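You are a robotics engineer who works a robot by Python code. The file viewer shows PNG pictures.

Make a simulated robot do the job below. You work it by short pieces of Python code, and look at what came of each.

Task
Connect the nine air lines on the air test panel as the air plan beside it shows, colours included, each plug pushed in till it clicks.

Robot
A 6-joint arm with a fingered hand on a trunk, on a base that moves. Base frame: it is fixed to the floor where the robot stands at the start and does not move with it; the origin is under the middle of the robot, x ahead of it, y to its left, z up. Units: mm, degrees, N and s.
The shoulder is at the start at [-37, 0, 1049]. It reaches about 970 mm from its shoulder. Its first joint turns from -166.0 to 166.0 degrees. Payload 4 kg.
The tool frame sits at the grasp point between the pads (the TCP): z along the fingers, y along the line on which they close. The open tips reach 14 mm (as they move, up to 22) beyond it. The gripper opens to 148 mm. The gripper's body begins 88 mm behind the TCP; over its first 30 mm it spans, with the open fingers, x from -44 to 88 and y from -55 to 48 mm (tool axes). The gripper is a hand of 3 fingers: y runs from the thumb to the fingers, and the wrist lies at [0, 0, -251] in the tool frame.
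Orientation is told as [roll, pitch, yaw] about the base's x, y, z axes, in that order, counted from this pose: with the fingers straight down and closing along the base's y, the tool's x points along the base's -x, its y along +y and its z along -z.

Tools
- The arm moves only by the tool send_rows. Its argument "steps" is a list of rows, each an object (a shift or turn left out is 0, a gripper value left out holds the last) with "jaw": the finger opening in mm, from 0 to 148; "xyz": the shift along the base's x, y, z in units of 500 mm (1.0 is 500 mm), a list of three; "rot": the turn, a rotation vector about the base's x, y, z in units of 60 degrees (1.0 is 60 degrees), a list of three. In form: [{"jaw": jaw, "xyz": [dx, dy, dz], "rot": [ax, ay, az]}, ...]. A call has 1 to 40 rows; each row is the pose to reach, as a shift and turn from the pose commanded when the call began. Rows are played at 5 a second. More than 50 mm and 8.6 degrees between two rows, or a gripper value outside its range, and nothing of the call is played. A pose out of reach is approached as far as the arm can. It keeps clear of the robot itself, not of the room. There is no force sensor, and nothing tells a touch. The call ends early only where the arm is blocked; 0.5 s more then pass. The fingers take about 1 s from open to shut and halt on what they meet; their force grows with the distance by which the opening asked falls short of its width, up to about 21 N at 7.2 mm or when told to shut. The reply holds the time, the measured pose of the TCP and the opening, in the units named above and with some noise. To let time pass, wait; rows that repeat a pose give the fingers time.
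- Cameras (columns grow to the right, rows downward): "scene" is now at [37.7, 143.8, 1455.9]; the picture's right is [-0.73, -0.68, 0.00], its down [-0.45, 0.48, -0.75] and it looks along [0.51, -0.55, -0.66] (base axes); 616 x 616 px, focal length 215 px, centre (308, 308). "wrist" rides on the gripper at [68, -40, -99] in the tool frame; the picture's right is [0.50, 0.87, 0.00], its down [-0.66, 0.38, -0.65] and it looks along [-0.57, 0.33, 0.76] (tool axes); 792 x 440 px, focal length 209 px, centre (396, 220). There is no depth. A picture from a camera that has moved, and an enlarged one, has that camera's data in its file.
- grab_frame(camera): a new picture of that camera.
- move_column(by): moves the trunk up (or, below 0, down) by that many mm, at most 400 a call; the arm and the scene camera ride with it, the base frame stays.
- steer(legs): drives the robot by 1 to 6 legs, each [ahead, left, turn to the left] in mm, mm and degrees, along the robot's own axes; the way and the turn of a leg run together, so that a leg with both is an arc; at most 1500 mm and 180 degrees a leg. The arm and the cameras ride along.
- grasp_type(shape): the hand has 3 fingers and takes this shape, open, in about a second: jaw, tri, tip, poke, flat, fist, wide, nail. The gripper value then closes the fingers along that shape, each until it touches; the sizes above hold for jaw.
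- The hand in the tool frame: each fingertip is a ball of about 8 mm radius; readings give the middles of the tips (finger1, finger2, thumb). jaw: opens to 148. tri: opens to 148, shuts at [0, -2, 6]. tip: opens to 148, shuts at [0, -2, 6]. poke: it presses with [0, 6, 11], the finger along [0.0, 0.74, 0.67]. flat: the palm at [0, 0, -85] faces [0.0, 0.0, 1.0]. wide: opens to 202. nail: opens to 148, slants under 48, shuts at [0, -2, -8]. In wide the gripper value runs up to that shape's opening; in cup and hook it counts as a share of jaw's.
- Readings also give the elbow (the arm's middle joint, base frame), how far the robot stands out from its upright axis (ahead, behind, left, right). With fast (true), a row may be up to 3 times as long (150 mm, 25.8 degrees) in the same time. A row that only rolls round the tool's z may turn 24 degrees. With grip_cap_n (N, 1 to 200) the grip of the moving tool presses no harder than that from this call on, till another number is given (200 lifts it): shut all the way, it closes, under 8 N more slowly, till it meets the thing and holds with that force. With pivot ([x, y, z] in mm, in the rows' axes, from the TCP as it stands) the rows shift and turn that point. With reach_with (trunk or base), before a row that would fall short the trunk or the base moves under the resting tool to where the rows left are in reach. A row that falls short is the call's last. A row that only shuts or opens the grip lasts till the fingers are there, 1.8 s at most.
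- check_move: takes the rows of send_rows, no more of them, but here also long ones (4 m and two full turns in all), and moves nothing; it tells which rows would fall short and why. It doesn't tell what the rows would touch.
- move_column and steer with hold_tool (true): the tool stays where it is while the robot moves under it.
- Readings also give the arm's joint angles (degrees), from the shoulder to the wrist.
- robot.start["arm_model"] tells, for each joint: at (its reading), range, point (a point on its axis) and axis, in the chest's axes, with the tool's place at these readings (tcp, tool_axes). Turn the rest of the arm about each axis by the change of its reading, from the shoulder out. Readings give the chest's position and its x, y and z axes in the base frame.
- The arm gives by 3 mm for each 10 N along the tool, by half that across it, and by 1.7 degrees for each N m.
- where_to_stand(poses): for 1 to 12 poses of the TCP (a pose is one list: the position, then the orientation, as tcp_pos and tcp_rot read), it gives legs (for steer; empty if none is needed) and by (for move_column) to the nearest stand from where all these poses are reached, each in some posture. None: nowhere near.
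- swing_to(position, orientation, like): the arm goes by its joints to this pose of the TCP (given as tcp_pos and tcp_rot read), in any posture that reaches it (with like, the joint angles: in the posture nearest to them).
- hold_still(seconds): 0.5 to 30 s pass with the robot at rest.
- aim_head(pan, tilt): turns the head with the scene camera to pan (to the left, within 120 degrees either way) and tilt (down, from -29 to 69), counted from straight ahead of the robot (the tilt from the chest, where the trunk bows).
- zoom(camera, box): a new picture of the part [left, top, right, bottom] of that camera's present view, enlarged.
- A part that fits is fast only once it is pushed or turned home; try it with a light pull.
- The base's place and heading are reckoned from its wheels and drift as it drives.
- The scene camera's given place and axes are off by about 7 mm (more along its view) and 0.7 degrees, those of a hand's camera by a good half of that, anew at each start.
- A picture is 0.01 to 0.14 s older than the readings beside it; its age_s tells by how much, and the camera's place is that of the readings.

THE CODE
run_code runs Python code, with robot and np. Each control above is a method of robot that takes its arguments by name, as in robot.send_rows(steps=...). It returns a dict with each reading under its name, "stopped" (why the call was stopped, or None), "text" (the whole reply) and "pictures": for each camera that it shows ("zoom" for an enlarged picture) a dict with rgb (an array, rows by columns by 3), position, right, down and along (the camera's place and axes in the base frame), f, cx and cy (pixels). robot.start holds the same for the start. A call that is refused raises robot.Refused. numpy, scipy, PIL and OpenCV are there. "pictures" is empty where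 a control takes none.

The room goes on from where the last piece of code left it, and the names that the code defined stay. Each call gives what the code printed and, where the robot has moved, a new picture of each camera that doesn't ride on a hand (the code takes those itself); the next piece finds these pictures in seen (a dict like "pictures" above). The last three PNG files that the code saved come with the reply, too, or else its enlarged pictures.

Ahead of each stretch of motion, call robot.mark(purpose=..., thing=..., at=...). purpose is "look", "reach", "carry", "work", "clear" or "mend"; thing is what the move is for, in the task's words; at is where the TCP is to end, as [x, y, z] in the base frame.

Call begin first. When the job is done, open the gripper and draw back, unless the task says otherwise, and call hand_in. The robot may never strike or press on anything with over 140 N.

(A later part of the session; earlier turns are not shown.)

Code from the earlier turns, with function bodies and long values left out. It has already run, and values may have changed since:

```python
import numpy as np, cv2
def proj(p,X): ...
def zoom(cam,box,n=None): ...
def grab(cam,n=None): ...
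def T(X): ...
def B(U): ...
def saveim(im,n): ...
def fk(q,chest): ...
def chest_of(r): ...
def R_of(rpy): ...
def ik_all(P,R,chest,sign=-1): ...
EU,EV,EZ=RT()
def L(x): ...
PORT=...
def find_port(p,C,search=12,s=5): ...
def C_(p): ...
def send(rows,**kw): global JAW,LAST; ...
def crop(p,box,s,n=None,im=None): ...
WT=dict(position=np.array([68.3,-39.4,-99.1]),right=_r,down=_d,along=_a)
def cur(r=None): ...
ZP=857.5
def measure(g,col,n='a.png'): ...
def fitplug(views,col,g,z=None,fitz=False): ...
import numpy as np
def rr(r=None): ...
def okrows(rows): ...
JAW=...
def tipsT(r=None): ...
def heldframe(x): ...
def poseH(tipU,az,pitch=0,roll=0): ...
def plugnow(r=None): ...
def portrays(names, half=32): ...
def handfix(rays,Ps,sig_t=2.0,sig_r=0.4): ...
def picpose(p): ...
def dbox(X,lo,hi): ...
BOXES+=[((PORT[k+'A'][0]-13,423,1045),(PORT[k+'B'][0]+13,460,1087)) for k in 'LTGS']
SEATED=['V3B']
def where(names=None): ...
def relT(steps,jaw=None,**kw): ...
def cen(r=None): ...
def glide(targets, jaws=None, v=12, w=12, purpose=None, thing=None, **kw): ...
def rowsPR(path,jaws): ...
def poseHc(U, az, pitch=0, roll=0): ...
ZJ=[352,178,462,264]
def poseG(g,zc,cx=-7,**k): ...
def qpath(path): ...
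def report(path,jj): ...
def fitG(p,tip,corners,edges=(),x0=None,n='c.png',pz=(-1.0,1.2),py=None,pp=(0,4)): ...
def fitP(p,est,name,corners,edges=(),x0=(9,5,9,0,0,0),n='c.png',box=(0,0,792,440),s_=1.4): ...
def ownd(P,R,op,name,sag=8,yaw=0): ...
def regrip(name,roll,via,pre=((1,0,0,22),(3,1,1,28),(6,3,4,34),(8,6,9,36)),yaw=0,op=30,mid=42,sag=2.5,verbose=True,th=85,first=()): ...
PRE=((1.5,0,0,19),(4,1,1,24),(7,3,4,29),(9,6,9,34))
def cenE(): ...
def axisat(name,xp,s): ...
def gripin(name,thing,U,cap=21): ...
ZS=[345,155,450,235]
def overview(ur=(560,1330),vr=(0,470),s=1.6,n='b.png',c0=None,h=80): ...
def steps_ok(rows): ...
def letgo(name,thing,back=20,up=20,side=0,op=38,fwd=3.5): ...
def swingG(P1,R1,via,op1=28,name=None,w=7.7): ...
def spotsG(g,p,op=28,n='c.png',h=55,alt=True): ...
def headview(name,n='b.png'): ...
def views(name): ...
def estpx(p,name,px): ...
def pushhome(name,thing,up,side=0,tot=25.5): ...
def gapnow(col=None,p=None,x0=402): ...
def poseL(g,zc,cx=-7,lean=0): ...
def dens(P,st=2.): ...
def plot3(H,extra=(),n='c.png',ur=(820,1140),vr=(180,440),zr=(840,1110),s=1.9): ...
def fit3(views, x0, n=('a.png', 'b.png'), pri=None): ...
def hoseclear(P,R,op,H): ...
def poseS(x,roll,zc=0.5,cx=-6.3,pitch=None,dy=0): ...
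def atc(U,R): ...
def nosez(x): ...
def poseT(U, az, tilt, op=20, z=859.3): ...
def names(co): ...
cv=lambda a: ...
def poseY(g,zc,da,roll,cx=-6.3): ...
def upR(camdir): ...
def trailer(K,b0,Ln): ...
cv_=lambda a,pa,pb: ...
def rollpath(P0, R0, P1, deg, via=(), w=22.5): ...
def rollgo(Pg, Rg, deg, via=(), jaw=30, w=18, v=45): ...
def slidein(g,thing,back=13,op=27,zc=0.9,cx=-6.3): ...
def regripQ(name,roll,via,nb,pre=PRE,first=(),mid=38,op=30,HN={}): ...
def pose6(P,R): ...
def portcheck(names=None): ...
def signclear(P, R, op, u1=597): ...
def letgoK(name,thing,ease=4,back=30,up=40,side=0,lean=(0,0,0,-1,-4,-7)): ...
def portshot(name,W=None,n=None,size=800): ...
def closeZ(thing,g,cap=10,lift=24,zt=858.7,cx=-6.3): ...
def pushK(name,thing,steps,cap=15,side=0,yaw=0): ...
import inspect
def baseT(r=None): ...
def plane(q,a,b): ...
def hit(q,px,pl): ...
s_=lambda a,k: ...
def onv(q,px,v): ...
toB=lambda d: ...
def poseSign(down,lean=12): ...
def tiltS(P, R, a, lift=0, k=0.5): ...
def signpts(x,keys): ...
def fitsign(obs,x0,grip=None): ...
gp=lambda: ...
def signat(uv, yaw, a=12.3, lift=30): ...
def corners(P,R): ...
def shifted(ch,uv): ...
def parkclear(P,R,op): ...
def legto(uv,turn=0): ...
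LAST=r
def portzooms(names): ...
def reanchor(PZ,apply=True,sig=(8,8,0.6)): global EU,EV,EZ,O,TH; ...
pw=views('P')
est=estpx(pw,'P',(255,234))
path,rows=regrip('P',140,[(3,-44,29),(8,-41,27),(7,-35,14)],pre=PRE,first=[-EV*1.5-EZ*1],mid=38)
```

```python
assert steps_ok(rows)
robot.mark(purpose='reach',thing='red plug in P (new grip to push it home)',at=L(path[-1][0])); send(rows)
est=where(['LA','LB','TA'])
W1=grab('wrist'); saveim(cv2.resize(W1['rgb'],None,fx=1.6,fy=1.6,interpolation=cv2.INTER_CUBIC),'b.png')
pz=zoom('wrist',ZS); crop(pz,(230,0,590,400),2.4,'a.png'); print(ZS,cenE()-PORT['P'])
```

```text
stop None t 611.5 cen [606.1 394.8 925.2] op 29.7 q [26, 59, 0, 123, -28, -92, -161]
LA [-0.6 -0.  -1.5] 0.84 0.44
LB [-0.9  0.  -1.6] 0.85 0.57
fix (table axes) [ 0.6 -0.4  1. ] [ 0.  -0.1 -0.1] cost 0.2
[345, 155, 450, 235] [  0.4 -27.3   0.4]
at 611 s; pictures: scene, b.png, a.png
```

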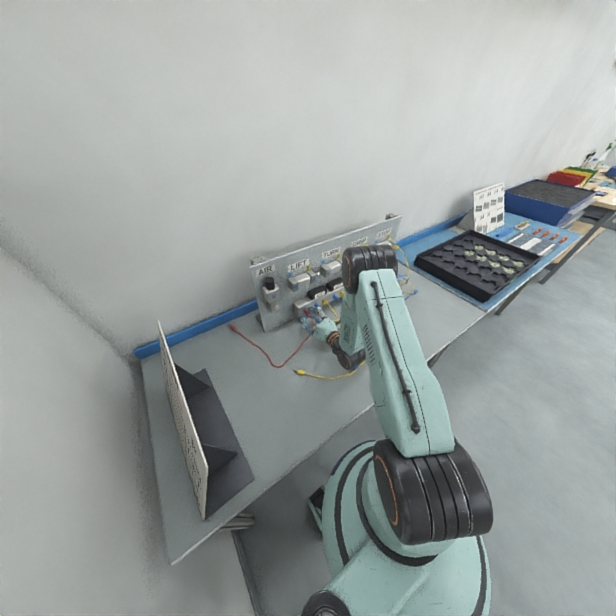

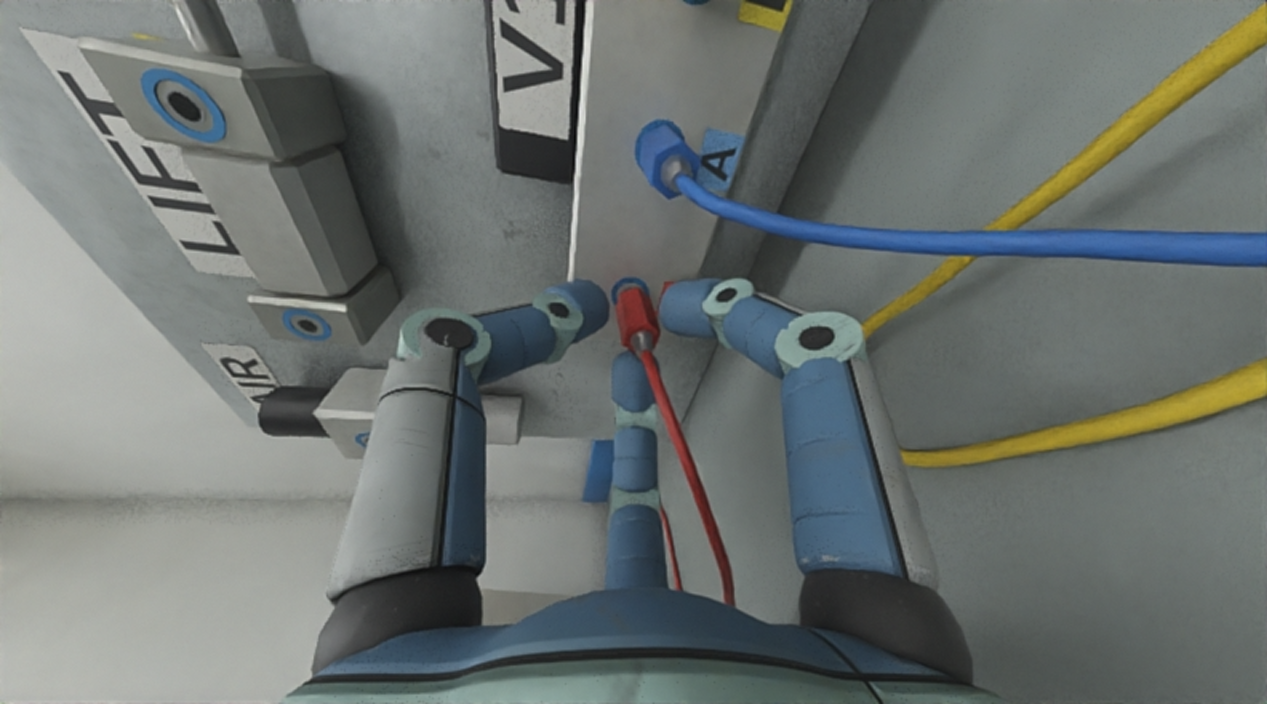

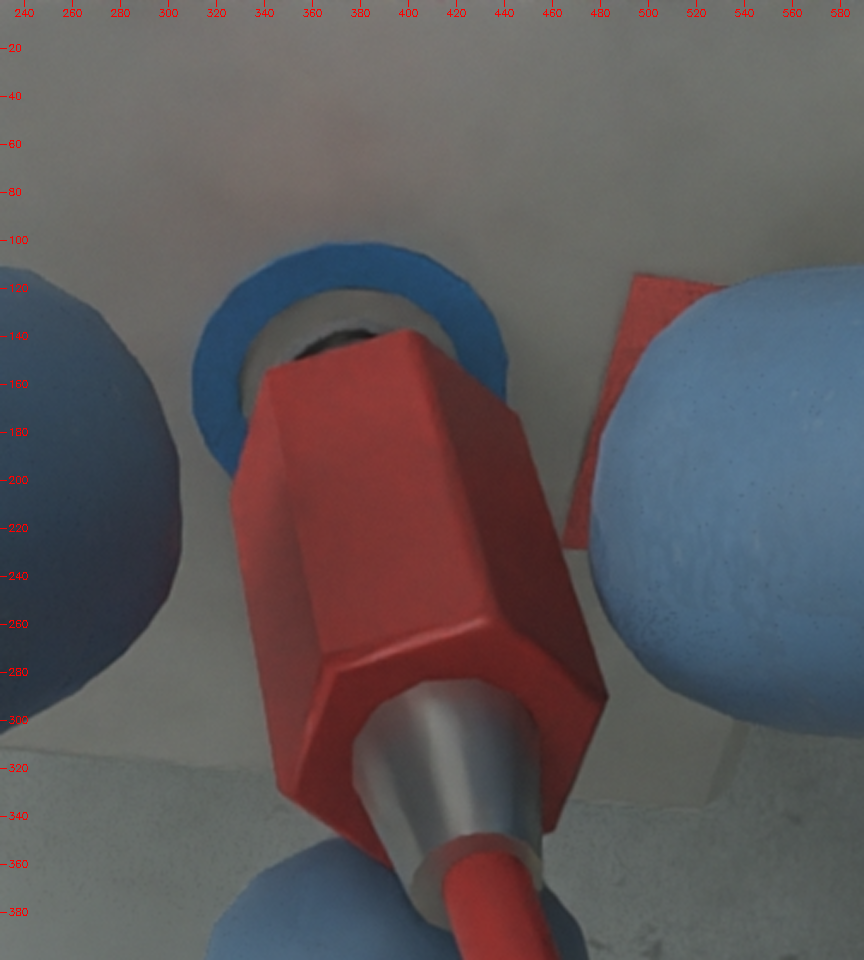

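```python
est=estpx(pz,'P',(376,159))
xp=fitP(pz,est,'P',[(341,154),(402,137),(445,172),(326,208),(366,275),(432,255),(483,290),(346,328),(460,346)],x0=(8,0,7,0,0,0),box=(250,60,560,400),s_=2.6)
print(axisat('P',xp,xp[0]+19)-PORT['P'],cenE()-PORT['P'])
```

```text
fix (table axes) [0.3 0.3 0.8] [-0. -0. -0.] cost 0.1
gap,yaw,pitch,roll,du,dz [ 7.3  1.7  2.4  5.1 -0.1 -0.3] depth 8.2 cost 6.1 sd [0.5 0.4 0.3]
[  0.6 -26.3  -1.4] [  0.2 -26.7   0.1]
at 611 s; pictures: c.png
```

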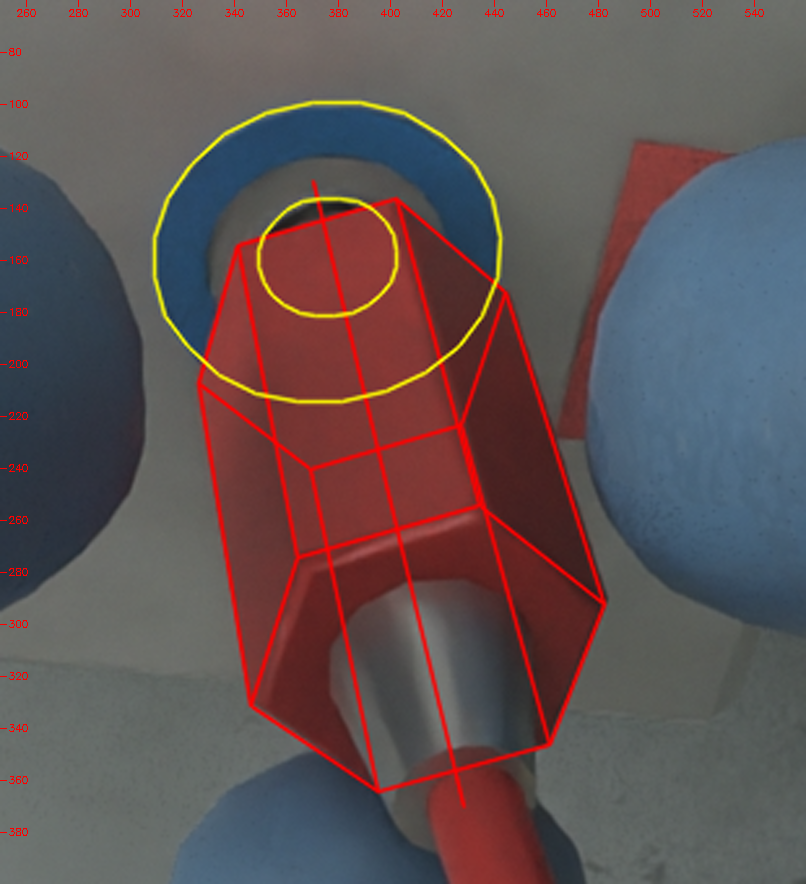

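```python
gripin('P','red plug in P',axisat('P',xp,xp[0]+19))
print(gapnow('r'))
lag=pushhome('P','red plug in P',1.2,-0.5,21)
pz=zoom('wrist',ZS); print(gapnow('r',pz)); crop(pz,(230,0,590,400),2.4,'a.png')
```

```text
shift [ 0.5  0.4 -1.5]
stop None t 613.5 cen [605.8 395.8 924.7] op 12.7 q [26, 59, 0, 122, -28, -92, -161]
('r', array([12.3, 12.8, 10.8]), 'z', array([4.8, 5. , 4.9]), 'op', 12.7) [  0.  -26.2  -1.4]
(113.8, 150.1, 36.3)
stop None t 615.5 cen [605.5 405.5 925.7] op 14.6 q [25, 59, 0, 121, -27, -90, -160]
('r', array([11.6, 11.9, 10.7]), 'z', array([4. , 3.9, 4.4]), 'op', 14.6) moved [-0.3  9.7  1. ] lag 11.3 [ -0.3 -16.4  -0.4]
(148.6, 160.0, 11.4)
at 615 s; pictures: scene, a.png
```

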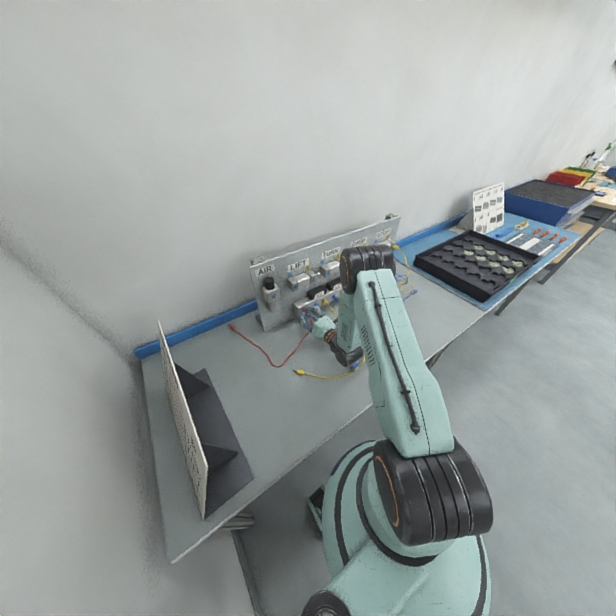

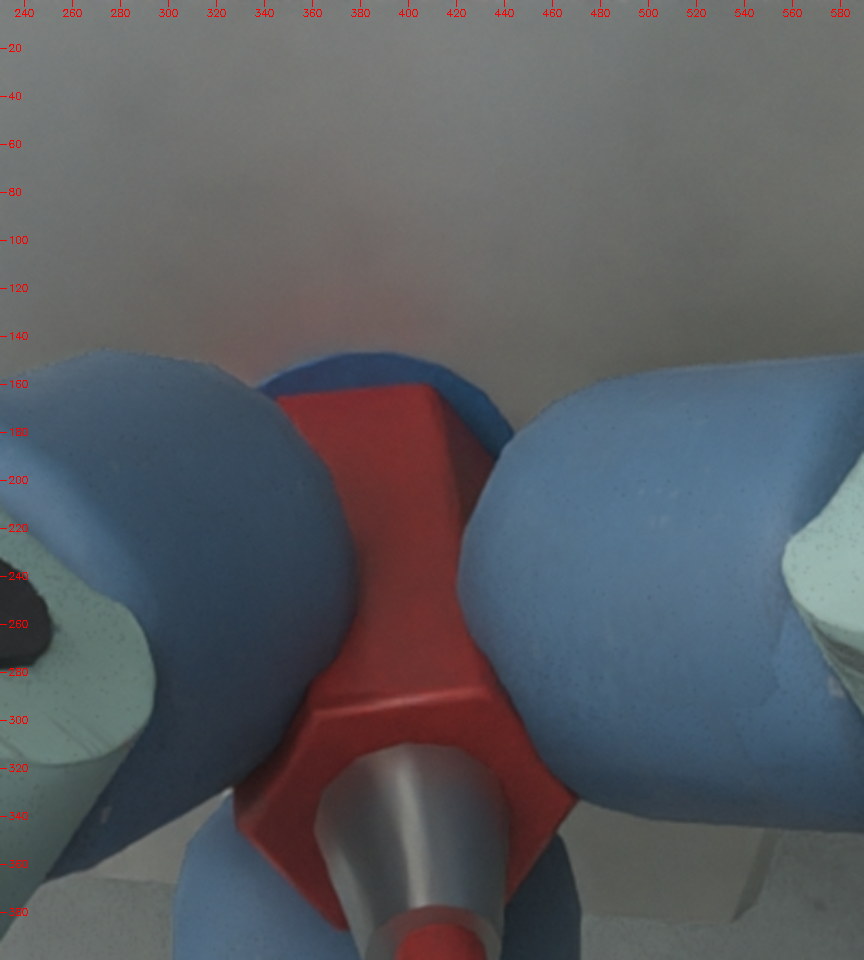

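```python
relT([(0,-5,0),(0,-9,0),(0,-10,0)],0); print(gapnow('r'),(cen()-PORT['P']).round(1))
letgo('P','red plug in P',fwd=0); SEATED.append('P') if isinstance(SEATED,list) else SEATED.add('P')
portshot('P',None,'a.png',600)
po=overview((150,700),(180,640),1.9,'b.png',h=60)
```

```text
stop None t 616.2 cen [605.3 404.8 924.5] op 13.7 q [26, 59, 0, 121, -28, -90, -160]
(143.2, 153.2, 10.0) [ -0.4 -17.2  -1.6]
stop None t 618.2 cen [606.6 384.9 943.4] op 38.1 q [27, 55, 0, 126, -29, -92, -161]
at 618 s; pictures: scene, a.png, b.png
```

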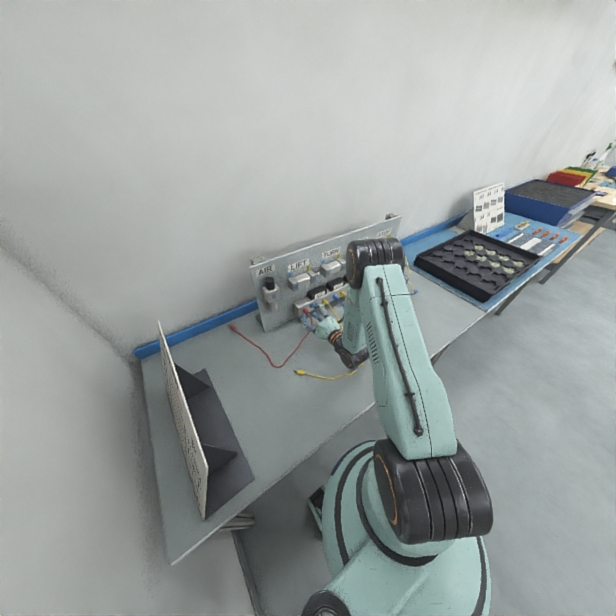

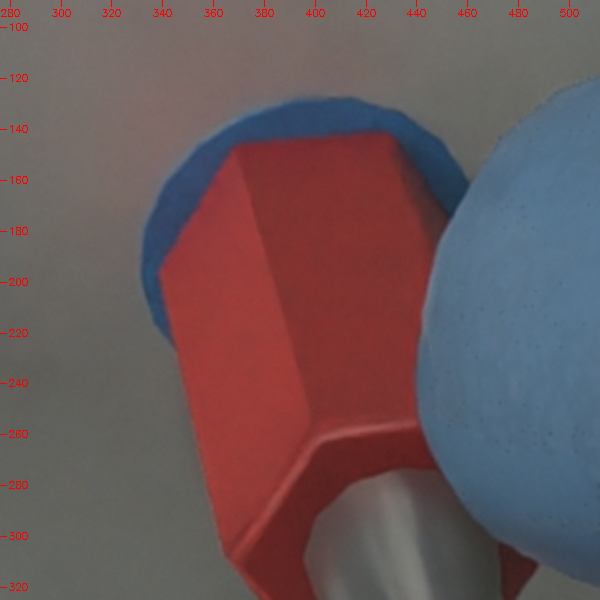

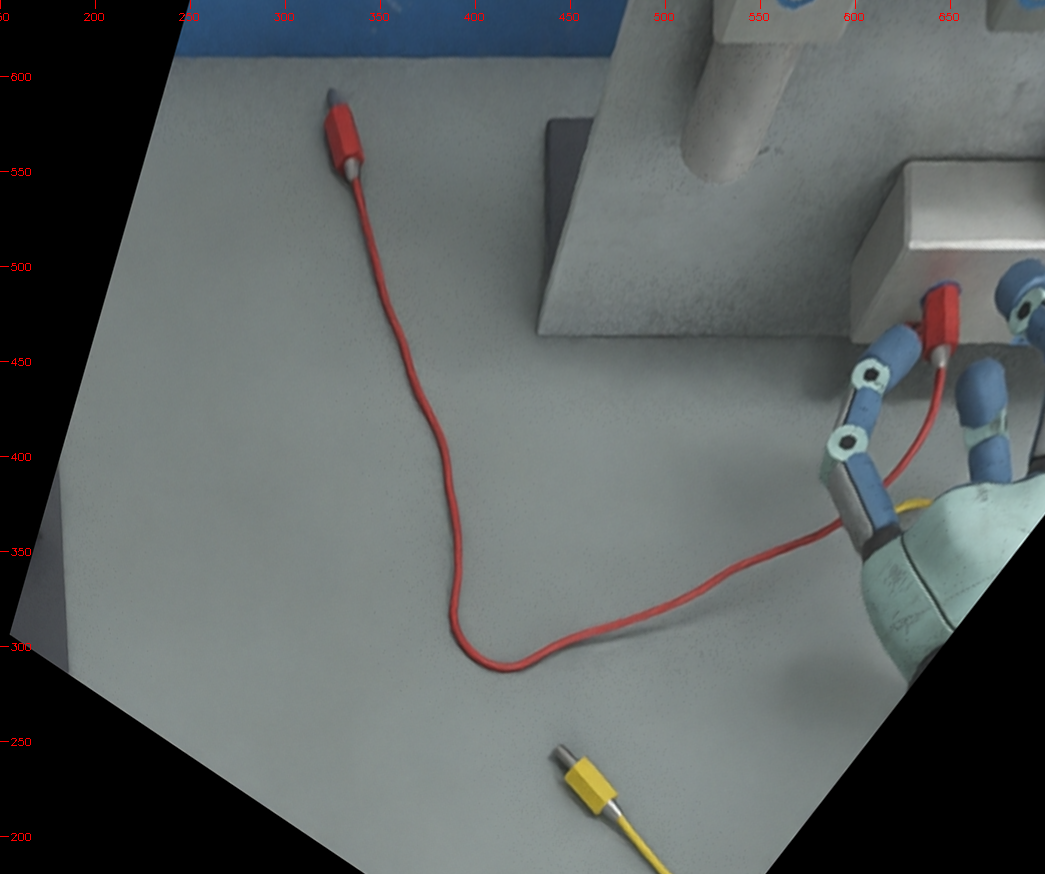

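```python
S=grab('scene'); c=proj(C_(S),B([331,565,ZP])); ph=zoom('scene',[c[0]-26,c[1]-26,c[0]+26,c[1]+26]); xg,e=fitplug([C_(ph)],'r',(331,565,105)); print(xg,e)
g=xg[:3]; ch=chest_of(LAST); print(baseT(),T(ch[0]))
b,h=baseT()
for d in ((0,0),(0,10),(0,15),(0,20),(0,25),(-30,15),(-60,15)):
    out=[]
    for lean in (0,2,3,4,6):
        q=ik_all(*poseL(g,0.9,-6.3,lean),shifted(ch,b+d),sign=1); out.append(None if q is None else int(q[2]))
    print(d,out)
print(robot.check_move(steps=rowsPR([poseG(g,0.9,-6.3)],30))['text'][:600])
```

```text
[330.6 560.1 103.8 857.5] 0.17
(array([ 433.8, -156.1]), np.float64(88.01720381077328)) [ 432.2 -195.6 1160. ]
(0, 0) [None, None, None, None, None]
(0, 10) [27, 28, 29, 29, 30]
(0, 15) [32, 33, 33, 34, 35]
(0, 20) [36, 37, 37, 38, 38]
(0, 25) [39, 40, 41, 41, 42]
(-30, 15) [35, 36, 36, 36, 37]
(-60, 15) [37, 37, 37, 38, 38]
would fall short: row 1 (row 1: joint 6 at its end (1 is at the shoulder); short by 151.0 mm and 43.0 degrees; no clear posture reaches the last pose from here; it does with the base 100.0 mm ahead and 0.0 to the left; it does with the tool turned by [0.0, -15.0, 0.0] degrees about the base axes; with reach_with the robot looks for a place from which the rows are in reach)
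fingertips at the last pose, as now bent (base frame): [[867.0, -153.0, 859.0], [913.0, -153.0, 859.0], [889.0, -194.0, 859.0]]
at 618 s; pictures: scene, 1920_zoom.png
```

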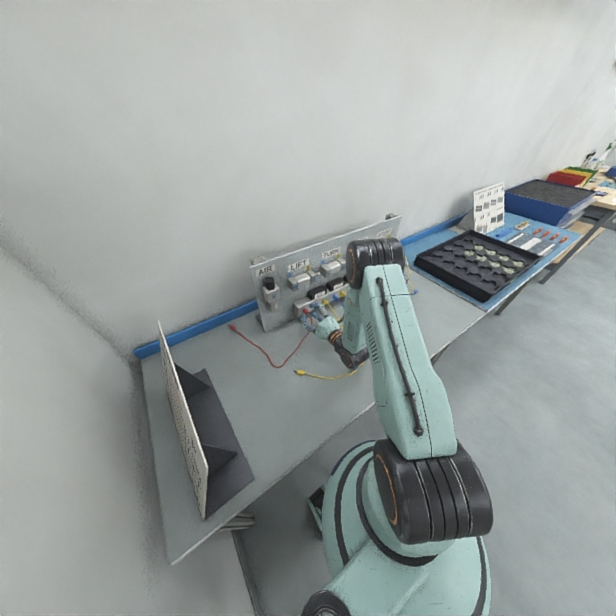

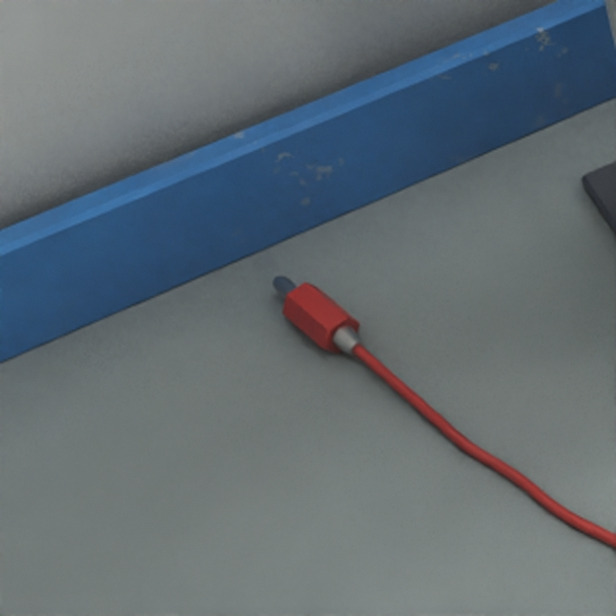

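```python
def armclear(path):
    ch=chest_of(LAST); Q=[x[2] for x in path] if len(path[0])>2 else qpath(path); out=[]
    for x,q in zip(path,Q):
        _,_,pts,_=fk(q,ch); Pz=[T(x[0]-x[1][:,2]*s) for s in (110,150,200,251)]; Fa=[T(pts[4]+(pts[3]-pts[4])*a) for a in (0.25,0.5,0.75,1)]
        out.append(int(min(min(dbox(p_,*b) for b in BOXES) for p_ in Pz+Fa)-50))
    return out
LEAN=3.5
for ln_ in (2.5,3,3.5,4): print(ln_,[ik_all(*poseG(g,z,-6.3,lean=ln_),chest_of(LAST),sign=1).round(0) for z in (46,0.9)])
Pg,Rg=poseG(g,46,-6.3,lean=LEAN)
path,rows=swingG(Pg,Rg,[(603,372,962),(570,345,990),(480,335,1000),(385,385,985),(345,480,945)],op1=30,name='P')
print(armclear(path)); print([parkclear(x[0],x[1],34) for x in path]); print(np.array([np.r_[T(x[0]),x[2]] for x in path]).round(0))
```

```text
2.5 [array([ -10.,   70.,   30.,   -1.,   72., -102.]), array([ -10.,   75.,   29.,   -1.,   69., -102.])]
3 [array([ -10.,   69.,   32.,   -1.,   70., -102.]), array([ -10.,   74.,   31.,   -1.,   67., -102.])]
3.5 [array([ -10.,   68.,   34.,   -1.,   69., -102.]), array([ -10.,   73.,   33.,   -1.,   66., -102.])]
4 [array([ -10.,   68.,   36.,   -1.,   68., -102.]), array([ -10.,   72.,   35.,   -1.,   64., -102.])]
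.....+++.....
rows 17 True q1 [ -10.   68.   34.   -1.   69. -102.] {'panel': 20.6, 'cam': 18.1, 'seated': 15.4, 'table': 43.9} cam z 988.0
own 7.0
[110, 123, 130, 129, 122, 109, 89, 69, 60, 47, 45, 39, 46, 55, 49, 46, 43]
[452, 415, 375, 334, 300, 268, 235, 204, 195, 179, 164, 150, 139, 139, 149, 160, 164]
[[ 604.  373.  959.   27.   49.  131.  -28.  -86. -160.]
 [ 590.  358.  979.   25.   40.  137.  -25.  -76. -157.]
 [ 565.  343.  991.   22.   32.  141.  -22.  -65. -153.]
 [ 531.  336.  997.   16.   25.  143.  -20.  -53. -150.]
 [ 493.  334. 1000.   10.   20.  142.  -17.  -40. -145.]
 [ 457.  339.  999.    4.   17.  138.  -15.  -27. -140.]
 [ 421.  353.  994.   -2.   18.  132.  -14.  -15. -135.]
 [ 392.  375.  988.   -6.   21.  124.  -13.   -3. -129.]
 [ 384.  387.  985.   -7.   23.  119.  -13.    3. -126.]
 [ 374.  410.  976.   -9.   27.  110.  -12.   13. -121.]
 [ 363.  436.  966.  -10.   33.  100.  -11.   23. -117.]
 [ 352.  461.  954.  -11.   39.   89.   -9.   33. -113.]
 [ 343.  486.  942.  -11.   46.   76.   -7.   43. -110.]
 [ 336.  509.  931.  -11.   52.   64.   -5.   52. -107.]
 [ 332.  529.  921.  -11.   59.   51.   -3.   60. -105.]
 [ 330.  546.  913.  -10.   66.   39.   -1.   67. -103.]
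 [ 329.  553.  909.  -10.   68.   34.   -1.   69. -102.]]
at 618 s; pictures: scene
```

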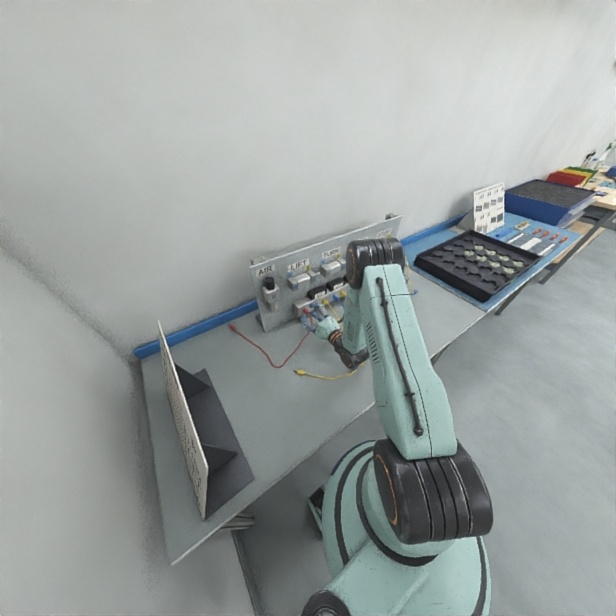

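```python
LEAN=3; Pg,Rg=poseG(g,46,-6.3,lean=LEAN)
path,rows=swingG(Pg,Rg,[(603,372,962),(570,348,988),(480,340,1000),(372,385,985),(327,475,948)],op1=30,name='P')
print(armclear(path),[int(min(dbox(T(x[0]+x[1]@WT['position']),*b) for b in BOXES)) for x in path],max(x[2][2] for x in path))
assert steps_ok(rows) and okrows(rows)
robot.mark(purpose='reach',thing='red air line (other plug)',at=L(poseG(g,1,-6.3)[0])); send(rows)
g1,p=measure(g,'r'); spotsG(g1,p,27)
W1=grab('wrist'); saveim(cv2.resize(W1['rgb'],None,fx=1.6,fy=1.6,interpolation=cv2.INTER_CUBIC),'b.png')
```

```text
.....+++.....
rows 17 True q1 [ -10.   69.   32.   -1.   70. -102.] {'panel': 35.7, 'cam': 31.9, 'seated': 15.5, 'table': 44.1} cam z 988.0
own 7.0
[110, 123, 128, 125, 117, 104, 88, 74, 68, 60, 59, 57, 64, 69, 57, 48, 42] [150, 161, 167, 166, 158, 146, 126, 102, 91, 67, 51, 50, 49, 47, 48, 50, 52] 142.24784053612797
stop None t 621.9 cen [327.8 555.1 905.5] op 30.0 q [-10, 71, 0, 29, -1, 72, -102]
plug [328.7 562.2 105.1 857.5] 0.14
at 622 s; pictures: scene, a.png, c.png, b.png
```

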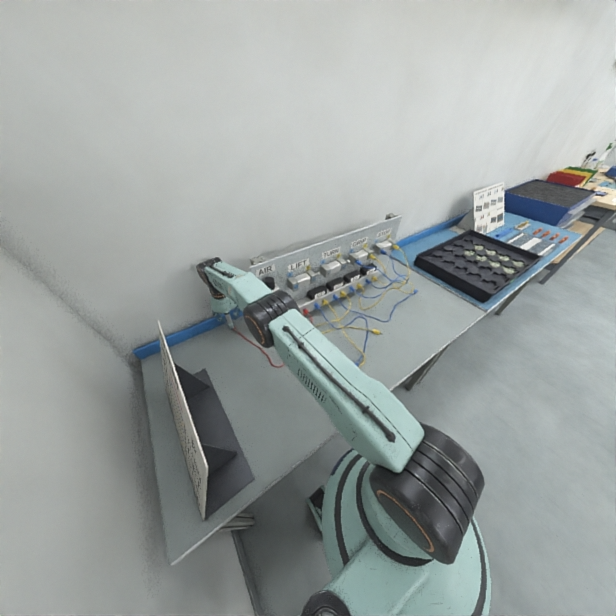

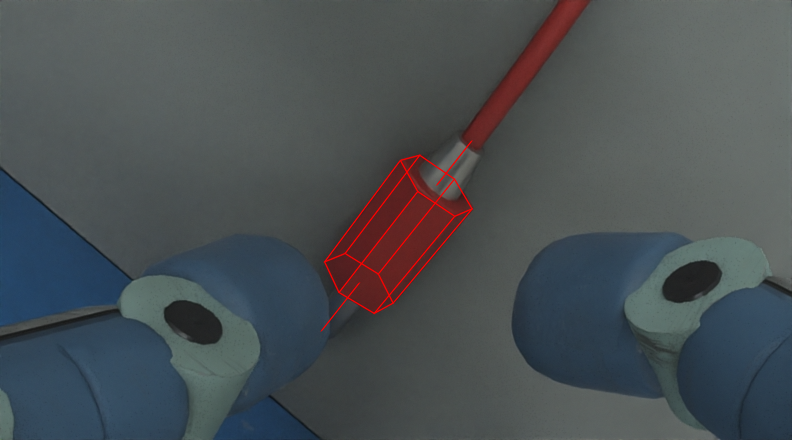

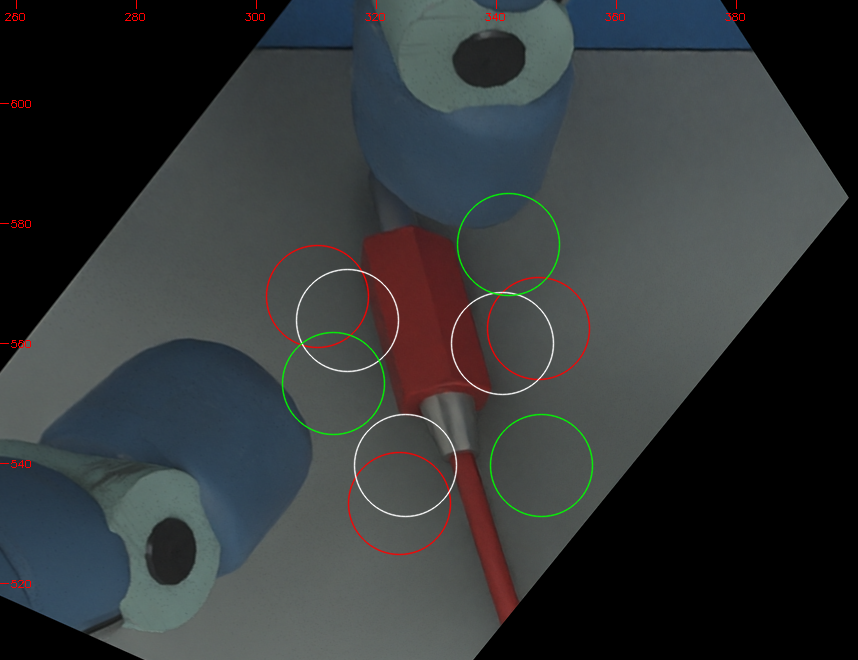

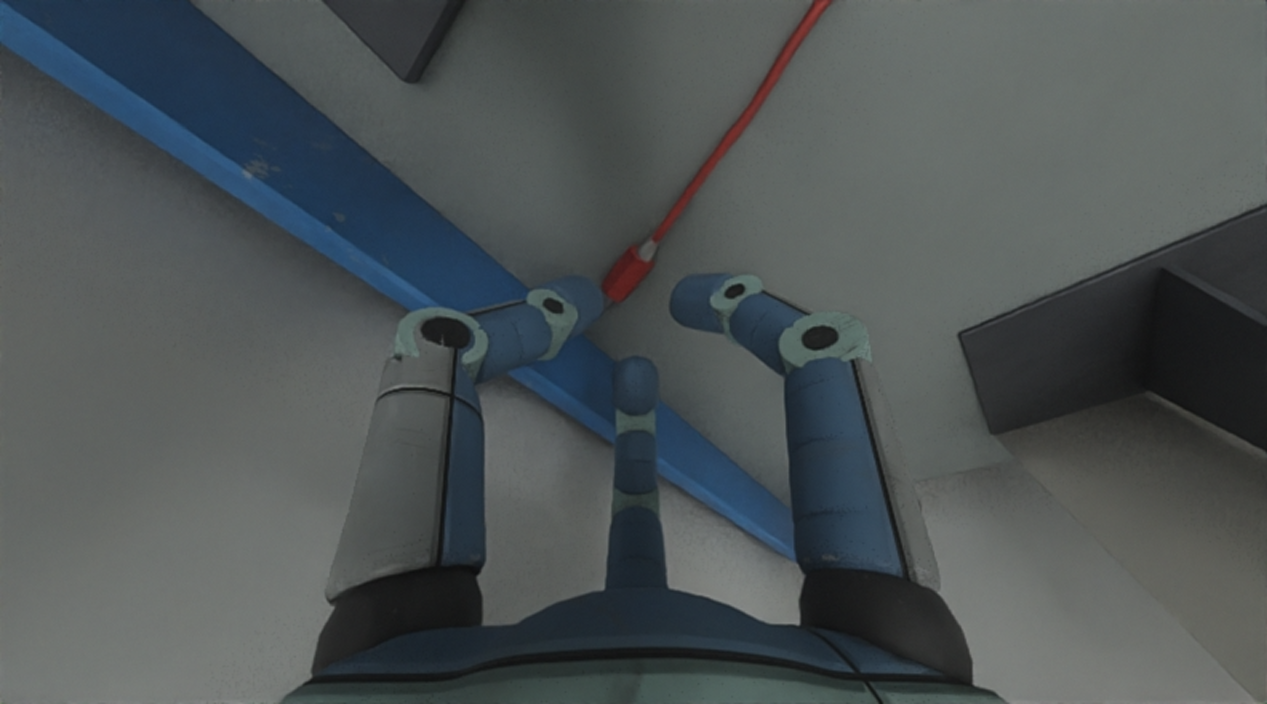

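```python
T_=[poseG(g1,20,-6.3,lean=LEAN),poseG(g1,1.3,-6.3,lean=LEAN)]
path,jj=glide(T_,[27,27],v=17,w=7.5,dry=True); report(path,jj); rows=rowsPR(path,jj); assert okrows(rows)
robot.mark(purpose='reach',thing='red air line (other plug)',at=L(T_[-1][0])); send(rows); print(rr(),tipsT()[:,2].round(1))
g2,p=measure(g1,'r')
```

```text
5 rows {'panel': 104.6, 'cam': 38.0, 'seated': 99.0, 'table': -0.5} q [ -10.   71.   28.   -1.   69. -103.] [ -10.   75.   30.   -1.   71. -102.] end [ -10.   75.   28.   -1.   69. -103.]
stop None t 623.0 cen [326.2 553.2 861.5] op 26.9 q [-10, 75, 0, 27, -1, 70, -103]
('r', array([22. , 21.6, 21. ]), 'z', array([6. , 6.8, 6.6]), 'op', 26.9) [859.5 860.5 860.2]
plug [328.8 560.3 105.7 857.5] 0.1
at 623 s; pictures: scene, a.png
```

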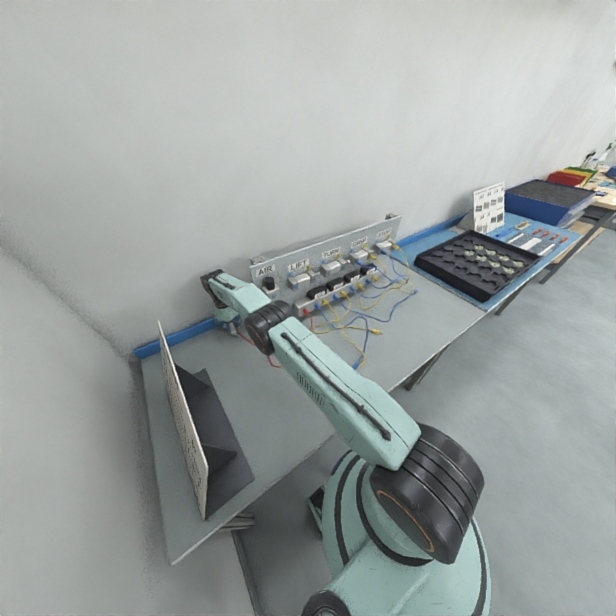

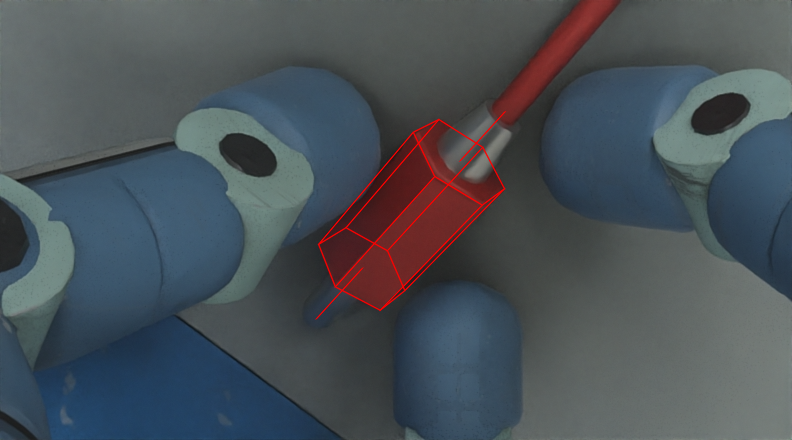

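```python
p2=closeZ('red air line (other plug)',g2,zt=858.4)
```

```text
shift [ 1.  -0.2 -1.6]
stop None t 624.1 cen [326.  551.6 860.9] op 19.3 q [-10, 76, 0, 27, -1, 70, -103]
('r', array([17.5, 18.9, 16.8]), 'z', array([5.9, 6.4, 6. ]), 'op', 19.3) [859.3 860.2 860.1]
stop None t 625.8 cen [327.  554.9 880.5] op 16.2 q [-10, 73, 0, 28, -1, 71, -103]
('r', array([ 9.7, 11.1, 15. ]), 'z', array([2.5, 4.4, 5.5]), 'op', 16.2) [array([-8.4,  4.8,  3.3]), array([8. , 7.8, 1.4]), array([  1.5, -14.9,   0.3])]
at 626 s; pictures: scene, a.png
```

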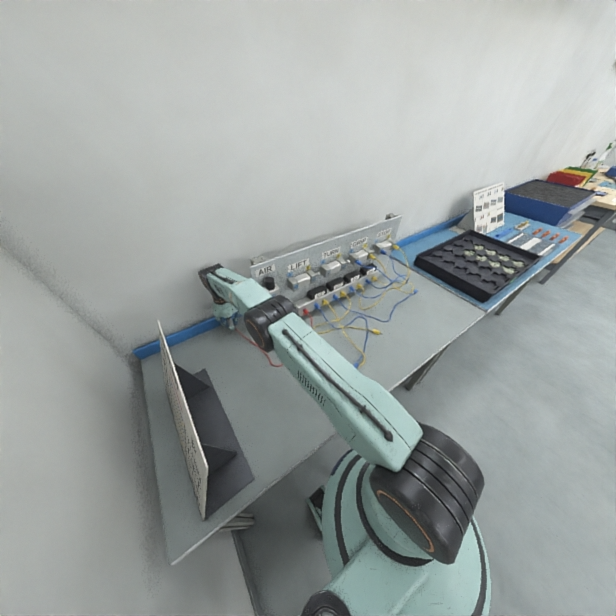

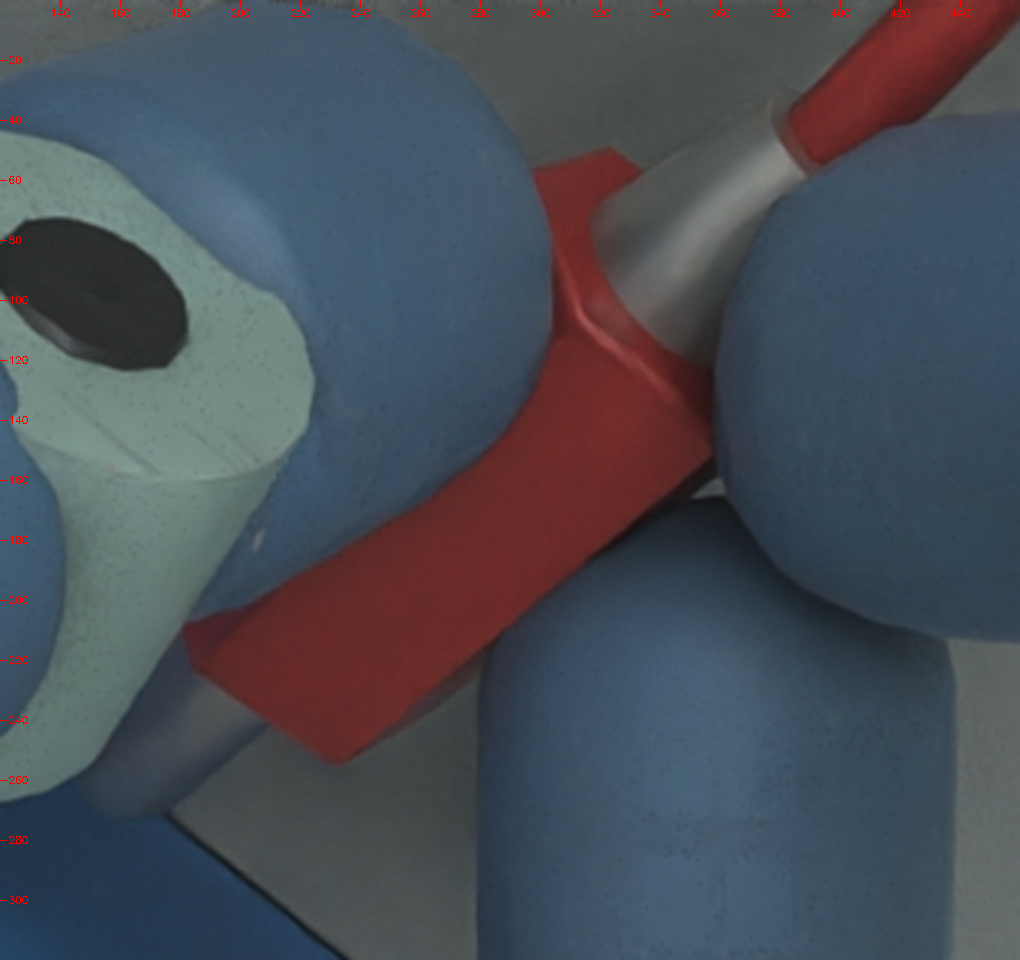

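```python
x=fitG(p2,(154,267),[(184,222),(232,256),(311,108),(358,149),(323,49)],pz=(-2.2,1.2),py=(-3.7,1.5),pp=(-3,4)); HT,HR=heldframe(x); print(plugnow())
for n in ('AIR','LA','LB'):
    try:
        X_,px,c1,c2=find_port(C_(po),B(PORT[n]),12); print(n,(T(X_)-PORT[n]).round(1),px,round(c1,2),round(c2,2))
    except Exception as e: print(n,e)
saveim(po['rgb'],'b.png')
```

```text
in hand [ 9.2 -4.2 -3.5 -5.7 -1.1  5.4] tip [37.1 -6.9 -4. ] cost 22.6
(array([324. , 592.6, 877.4]), np.float64(99.4), np.float64(1.6))
AIR [ 1.   0.  -0.1] [333.8  73.2] 0.74 0.69
LA [-0.4 -0.   0. ] [446.5  25.9] 0.69 0.73
LB [-5.4 -0.  -6. ] [532.5  -3.8] 0.06 0.11
at 626 s; pictures: c.png, b.png
```

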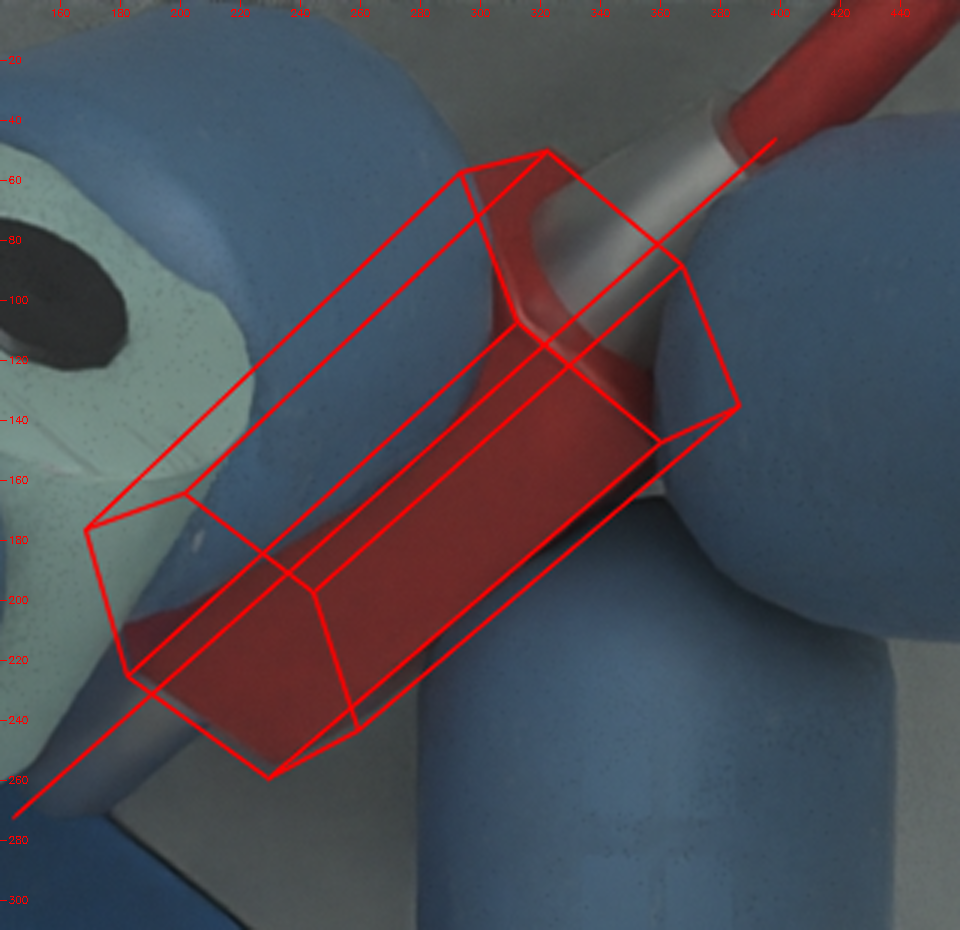

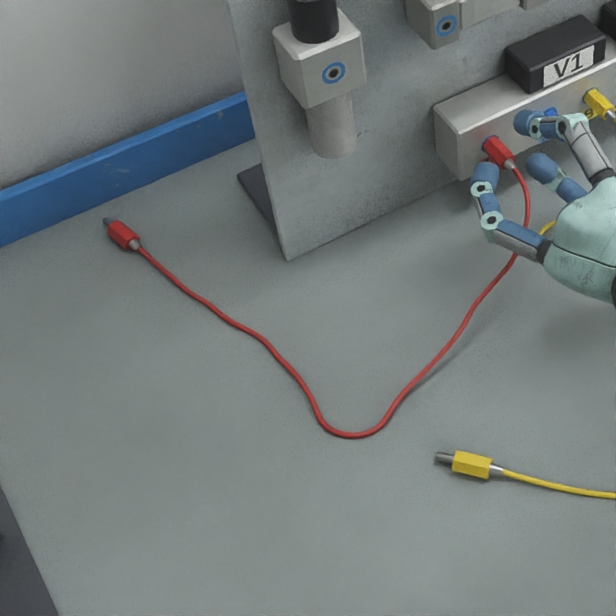

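```python
PORT['AIR']=np.array([481.4,422,1065.6]); BOXES[-1]=((456,423,975),(507,460,1092)); BOXES.append(((464,423,1092),(499,458,1130)))
via=[poseHc((330,505,935),100,8),poseHc((352,405,1015),102,15),poseHc((425,345,1060),98,13)]
T_=via+[poseH(PORT['AIR']+[-4,-34,1],91,4),poseH(PORT['AIR']+[0,-13,1.2],90,1.5)]
path,jj=glide(T_,v=36,w=7.3,dry=True); report(path,8); rows=rowsPR(path,JAW); print(okrows(rows),steps_ok(rows),armclear(path))
print([int(min(dbox(T(x[0]+x[1]@WT['position']),*b) for b in BOXES)) for x in path],[int(min(dbox(T(x[0]+x[1]@HT),*b) for b in BOXES)) for x in path])
assert okrows(rows) and steps_ok(rows)
robot.mark(purpose='carry',thing='red air line (other plug)',at=L(T_[-1][0])); send(rows); print(rr())
rays=portrays(['AIR','LA','LB'])
p3=zoom('wrist',ZJ); crop(p3,(40,0,460,400),2.4,'a.png'); ph=headview('AIR'); print(plugnow())
```

```text
13 rows {'panel': 14.3, 'cam': 28.5, 'seated': 99.0, 'table': 34.0} q [ -11.   13.   43.   -1.   32. -112.] [   3.   65.  112.    3.   63. -103.] end [   3.   23.   92.    1.   57. -108.]
True True [47, 50, 49, 48, 52, 64, 73, 76, 80, 75, 56, 39, 28]
[48, 44, 51, 61, 73, 92, 115, 136, 155, 161, 151, 138, 126] [156, 140, 124, 110, 101, 94, 91, 88, 74, 56, 39, 25, 14]
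stop None t 628.9 cen [ 476.8  368.5 1070.4] op 15.0 q [3, 23, 0, 92, 1, 57, -108]
('r', array([ 8.2, 10.5, 15. ]), 'z', array([2.8, 4.2, 5.5]), 'op', 15.0)
AIR [-1.1  0.   1.7] 0.81 0.64
LA [-1.6  0.   1.4] 0.85 0.68
(array([ 479.9,  406.2, 1067.1]), np.float64(90.1), np.float64(1.3))
at 629 s; pictures: scene, a.png, b.png
```

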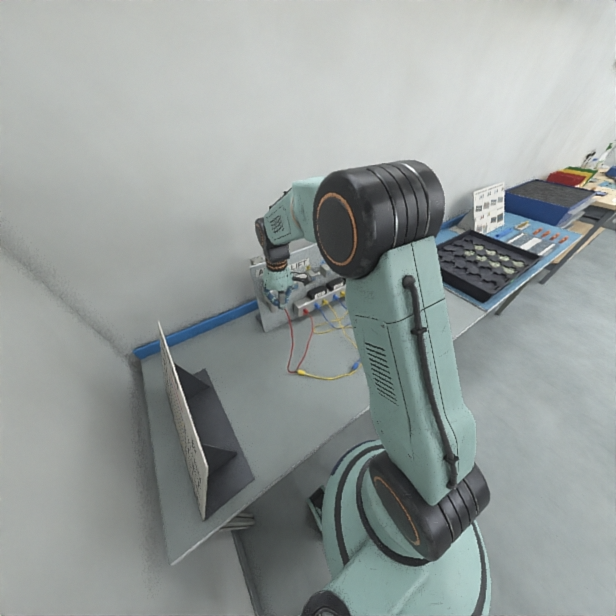

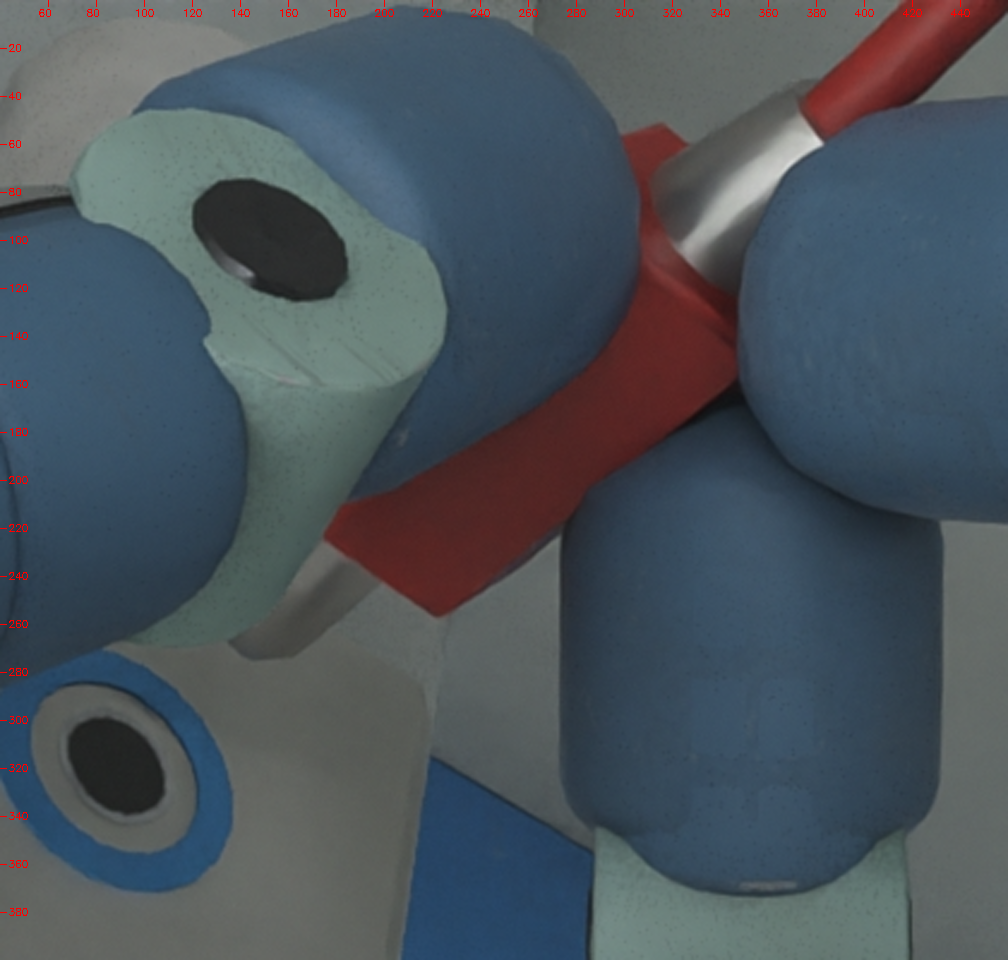

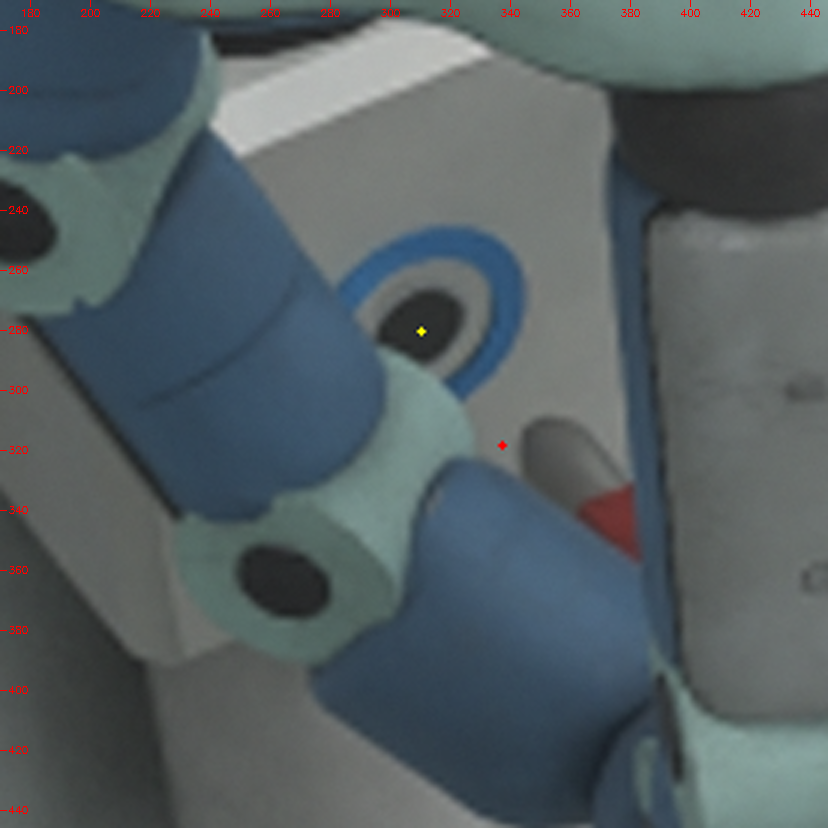

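```python
PORT['AIR']=np.array([481.7,422,1065.8])
LAST['est']=handfix(rays,[picpose(r_[3]) for r_ in rays]+[(np.array(LAST['tcp_pos'],float),R_of(LAST['tcp_rot']))])
x=fitG(p3,(141,270),[(175,224),(223,257),(305,111),(317,51),(349,153)],pz=(-3.5,1.2),py=(-3.7,1.5),pp=(0,4)); HT,HR=heldframe(x); print(plugnow())
def headchk(name,box=(270,230,410,370)):
    S=grab('scene'); c=proj(C_(S),B(PORT[name])); ph=zoom('scene',[c[0]-18,c[1]-16,c[0]+18,c[1]+20]); im=ph['rgb'].copy(); q=C_(ph); P,R=cur(); out=[]
    for Xp,col in ((B(PORT[name]),(255,255,0)),(P+R@HT,(255,0,0)),(P+R@(HT-3*HR[:,0]),(0,255,0)),(P+R@(HT-15.5*HR[:,0]),(255,0,0))):
        px=proj(q,Xp); out.append(px.round(1)); cv2.circle(im,(int(round(px[0])),int(round(px[1]))),0,col,-1)
    c=out[0].round().astype(int); crop(ph,(int(c[0]-45),int(c[1]-45),int(c[0]+95),int(c[1]+95)),6,'b.png',im=im); print(out,'px/mm',round(q['f']/((B(PORT[name])-q['position'])@q['along']),1)); return ph
ph=headchk('AIR')
```

```text
fix (table axes) [ 1.7 -0.2 -0.7] [-0.   0.  -0.1] cost 0.5
in hand [10.3 -4.7 -3.8 -7.1 -0.6  5.1] tip [38.1 -8.1 -4.1] cost 32.7
(array([ 483.3,  407.1, 1067.4]), np.float64(88.7), np.float64(1.7))
[array([311.1, 278.7]), array([349., 309.]), array([355.4, 317.3]), array([382.2, 352.1])] px/mm 4.6
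at 629 s; pictures: c.png, b.png
```

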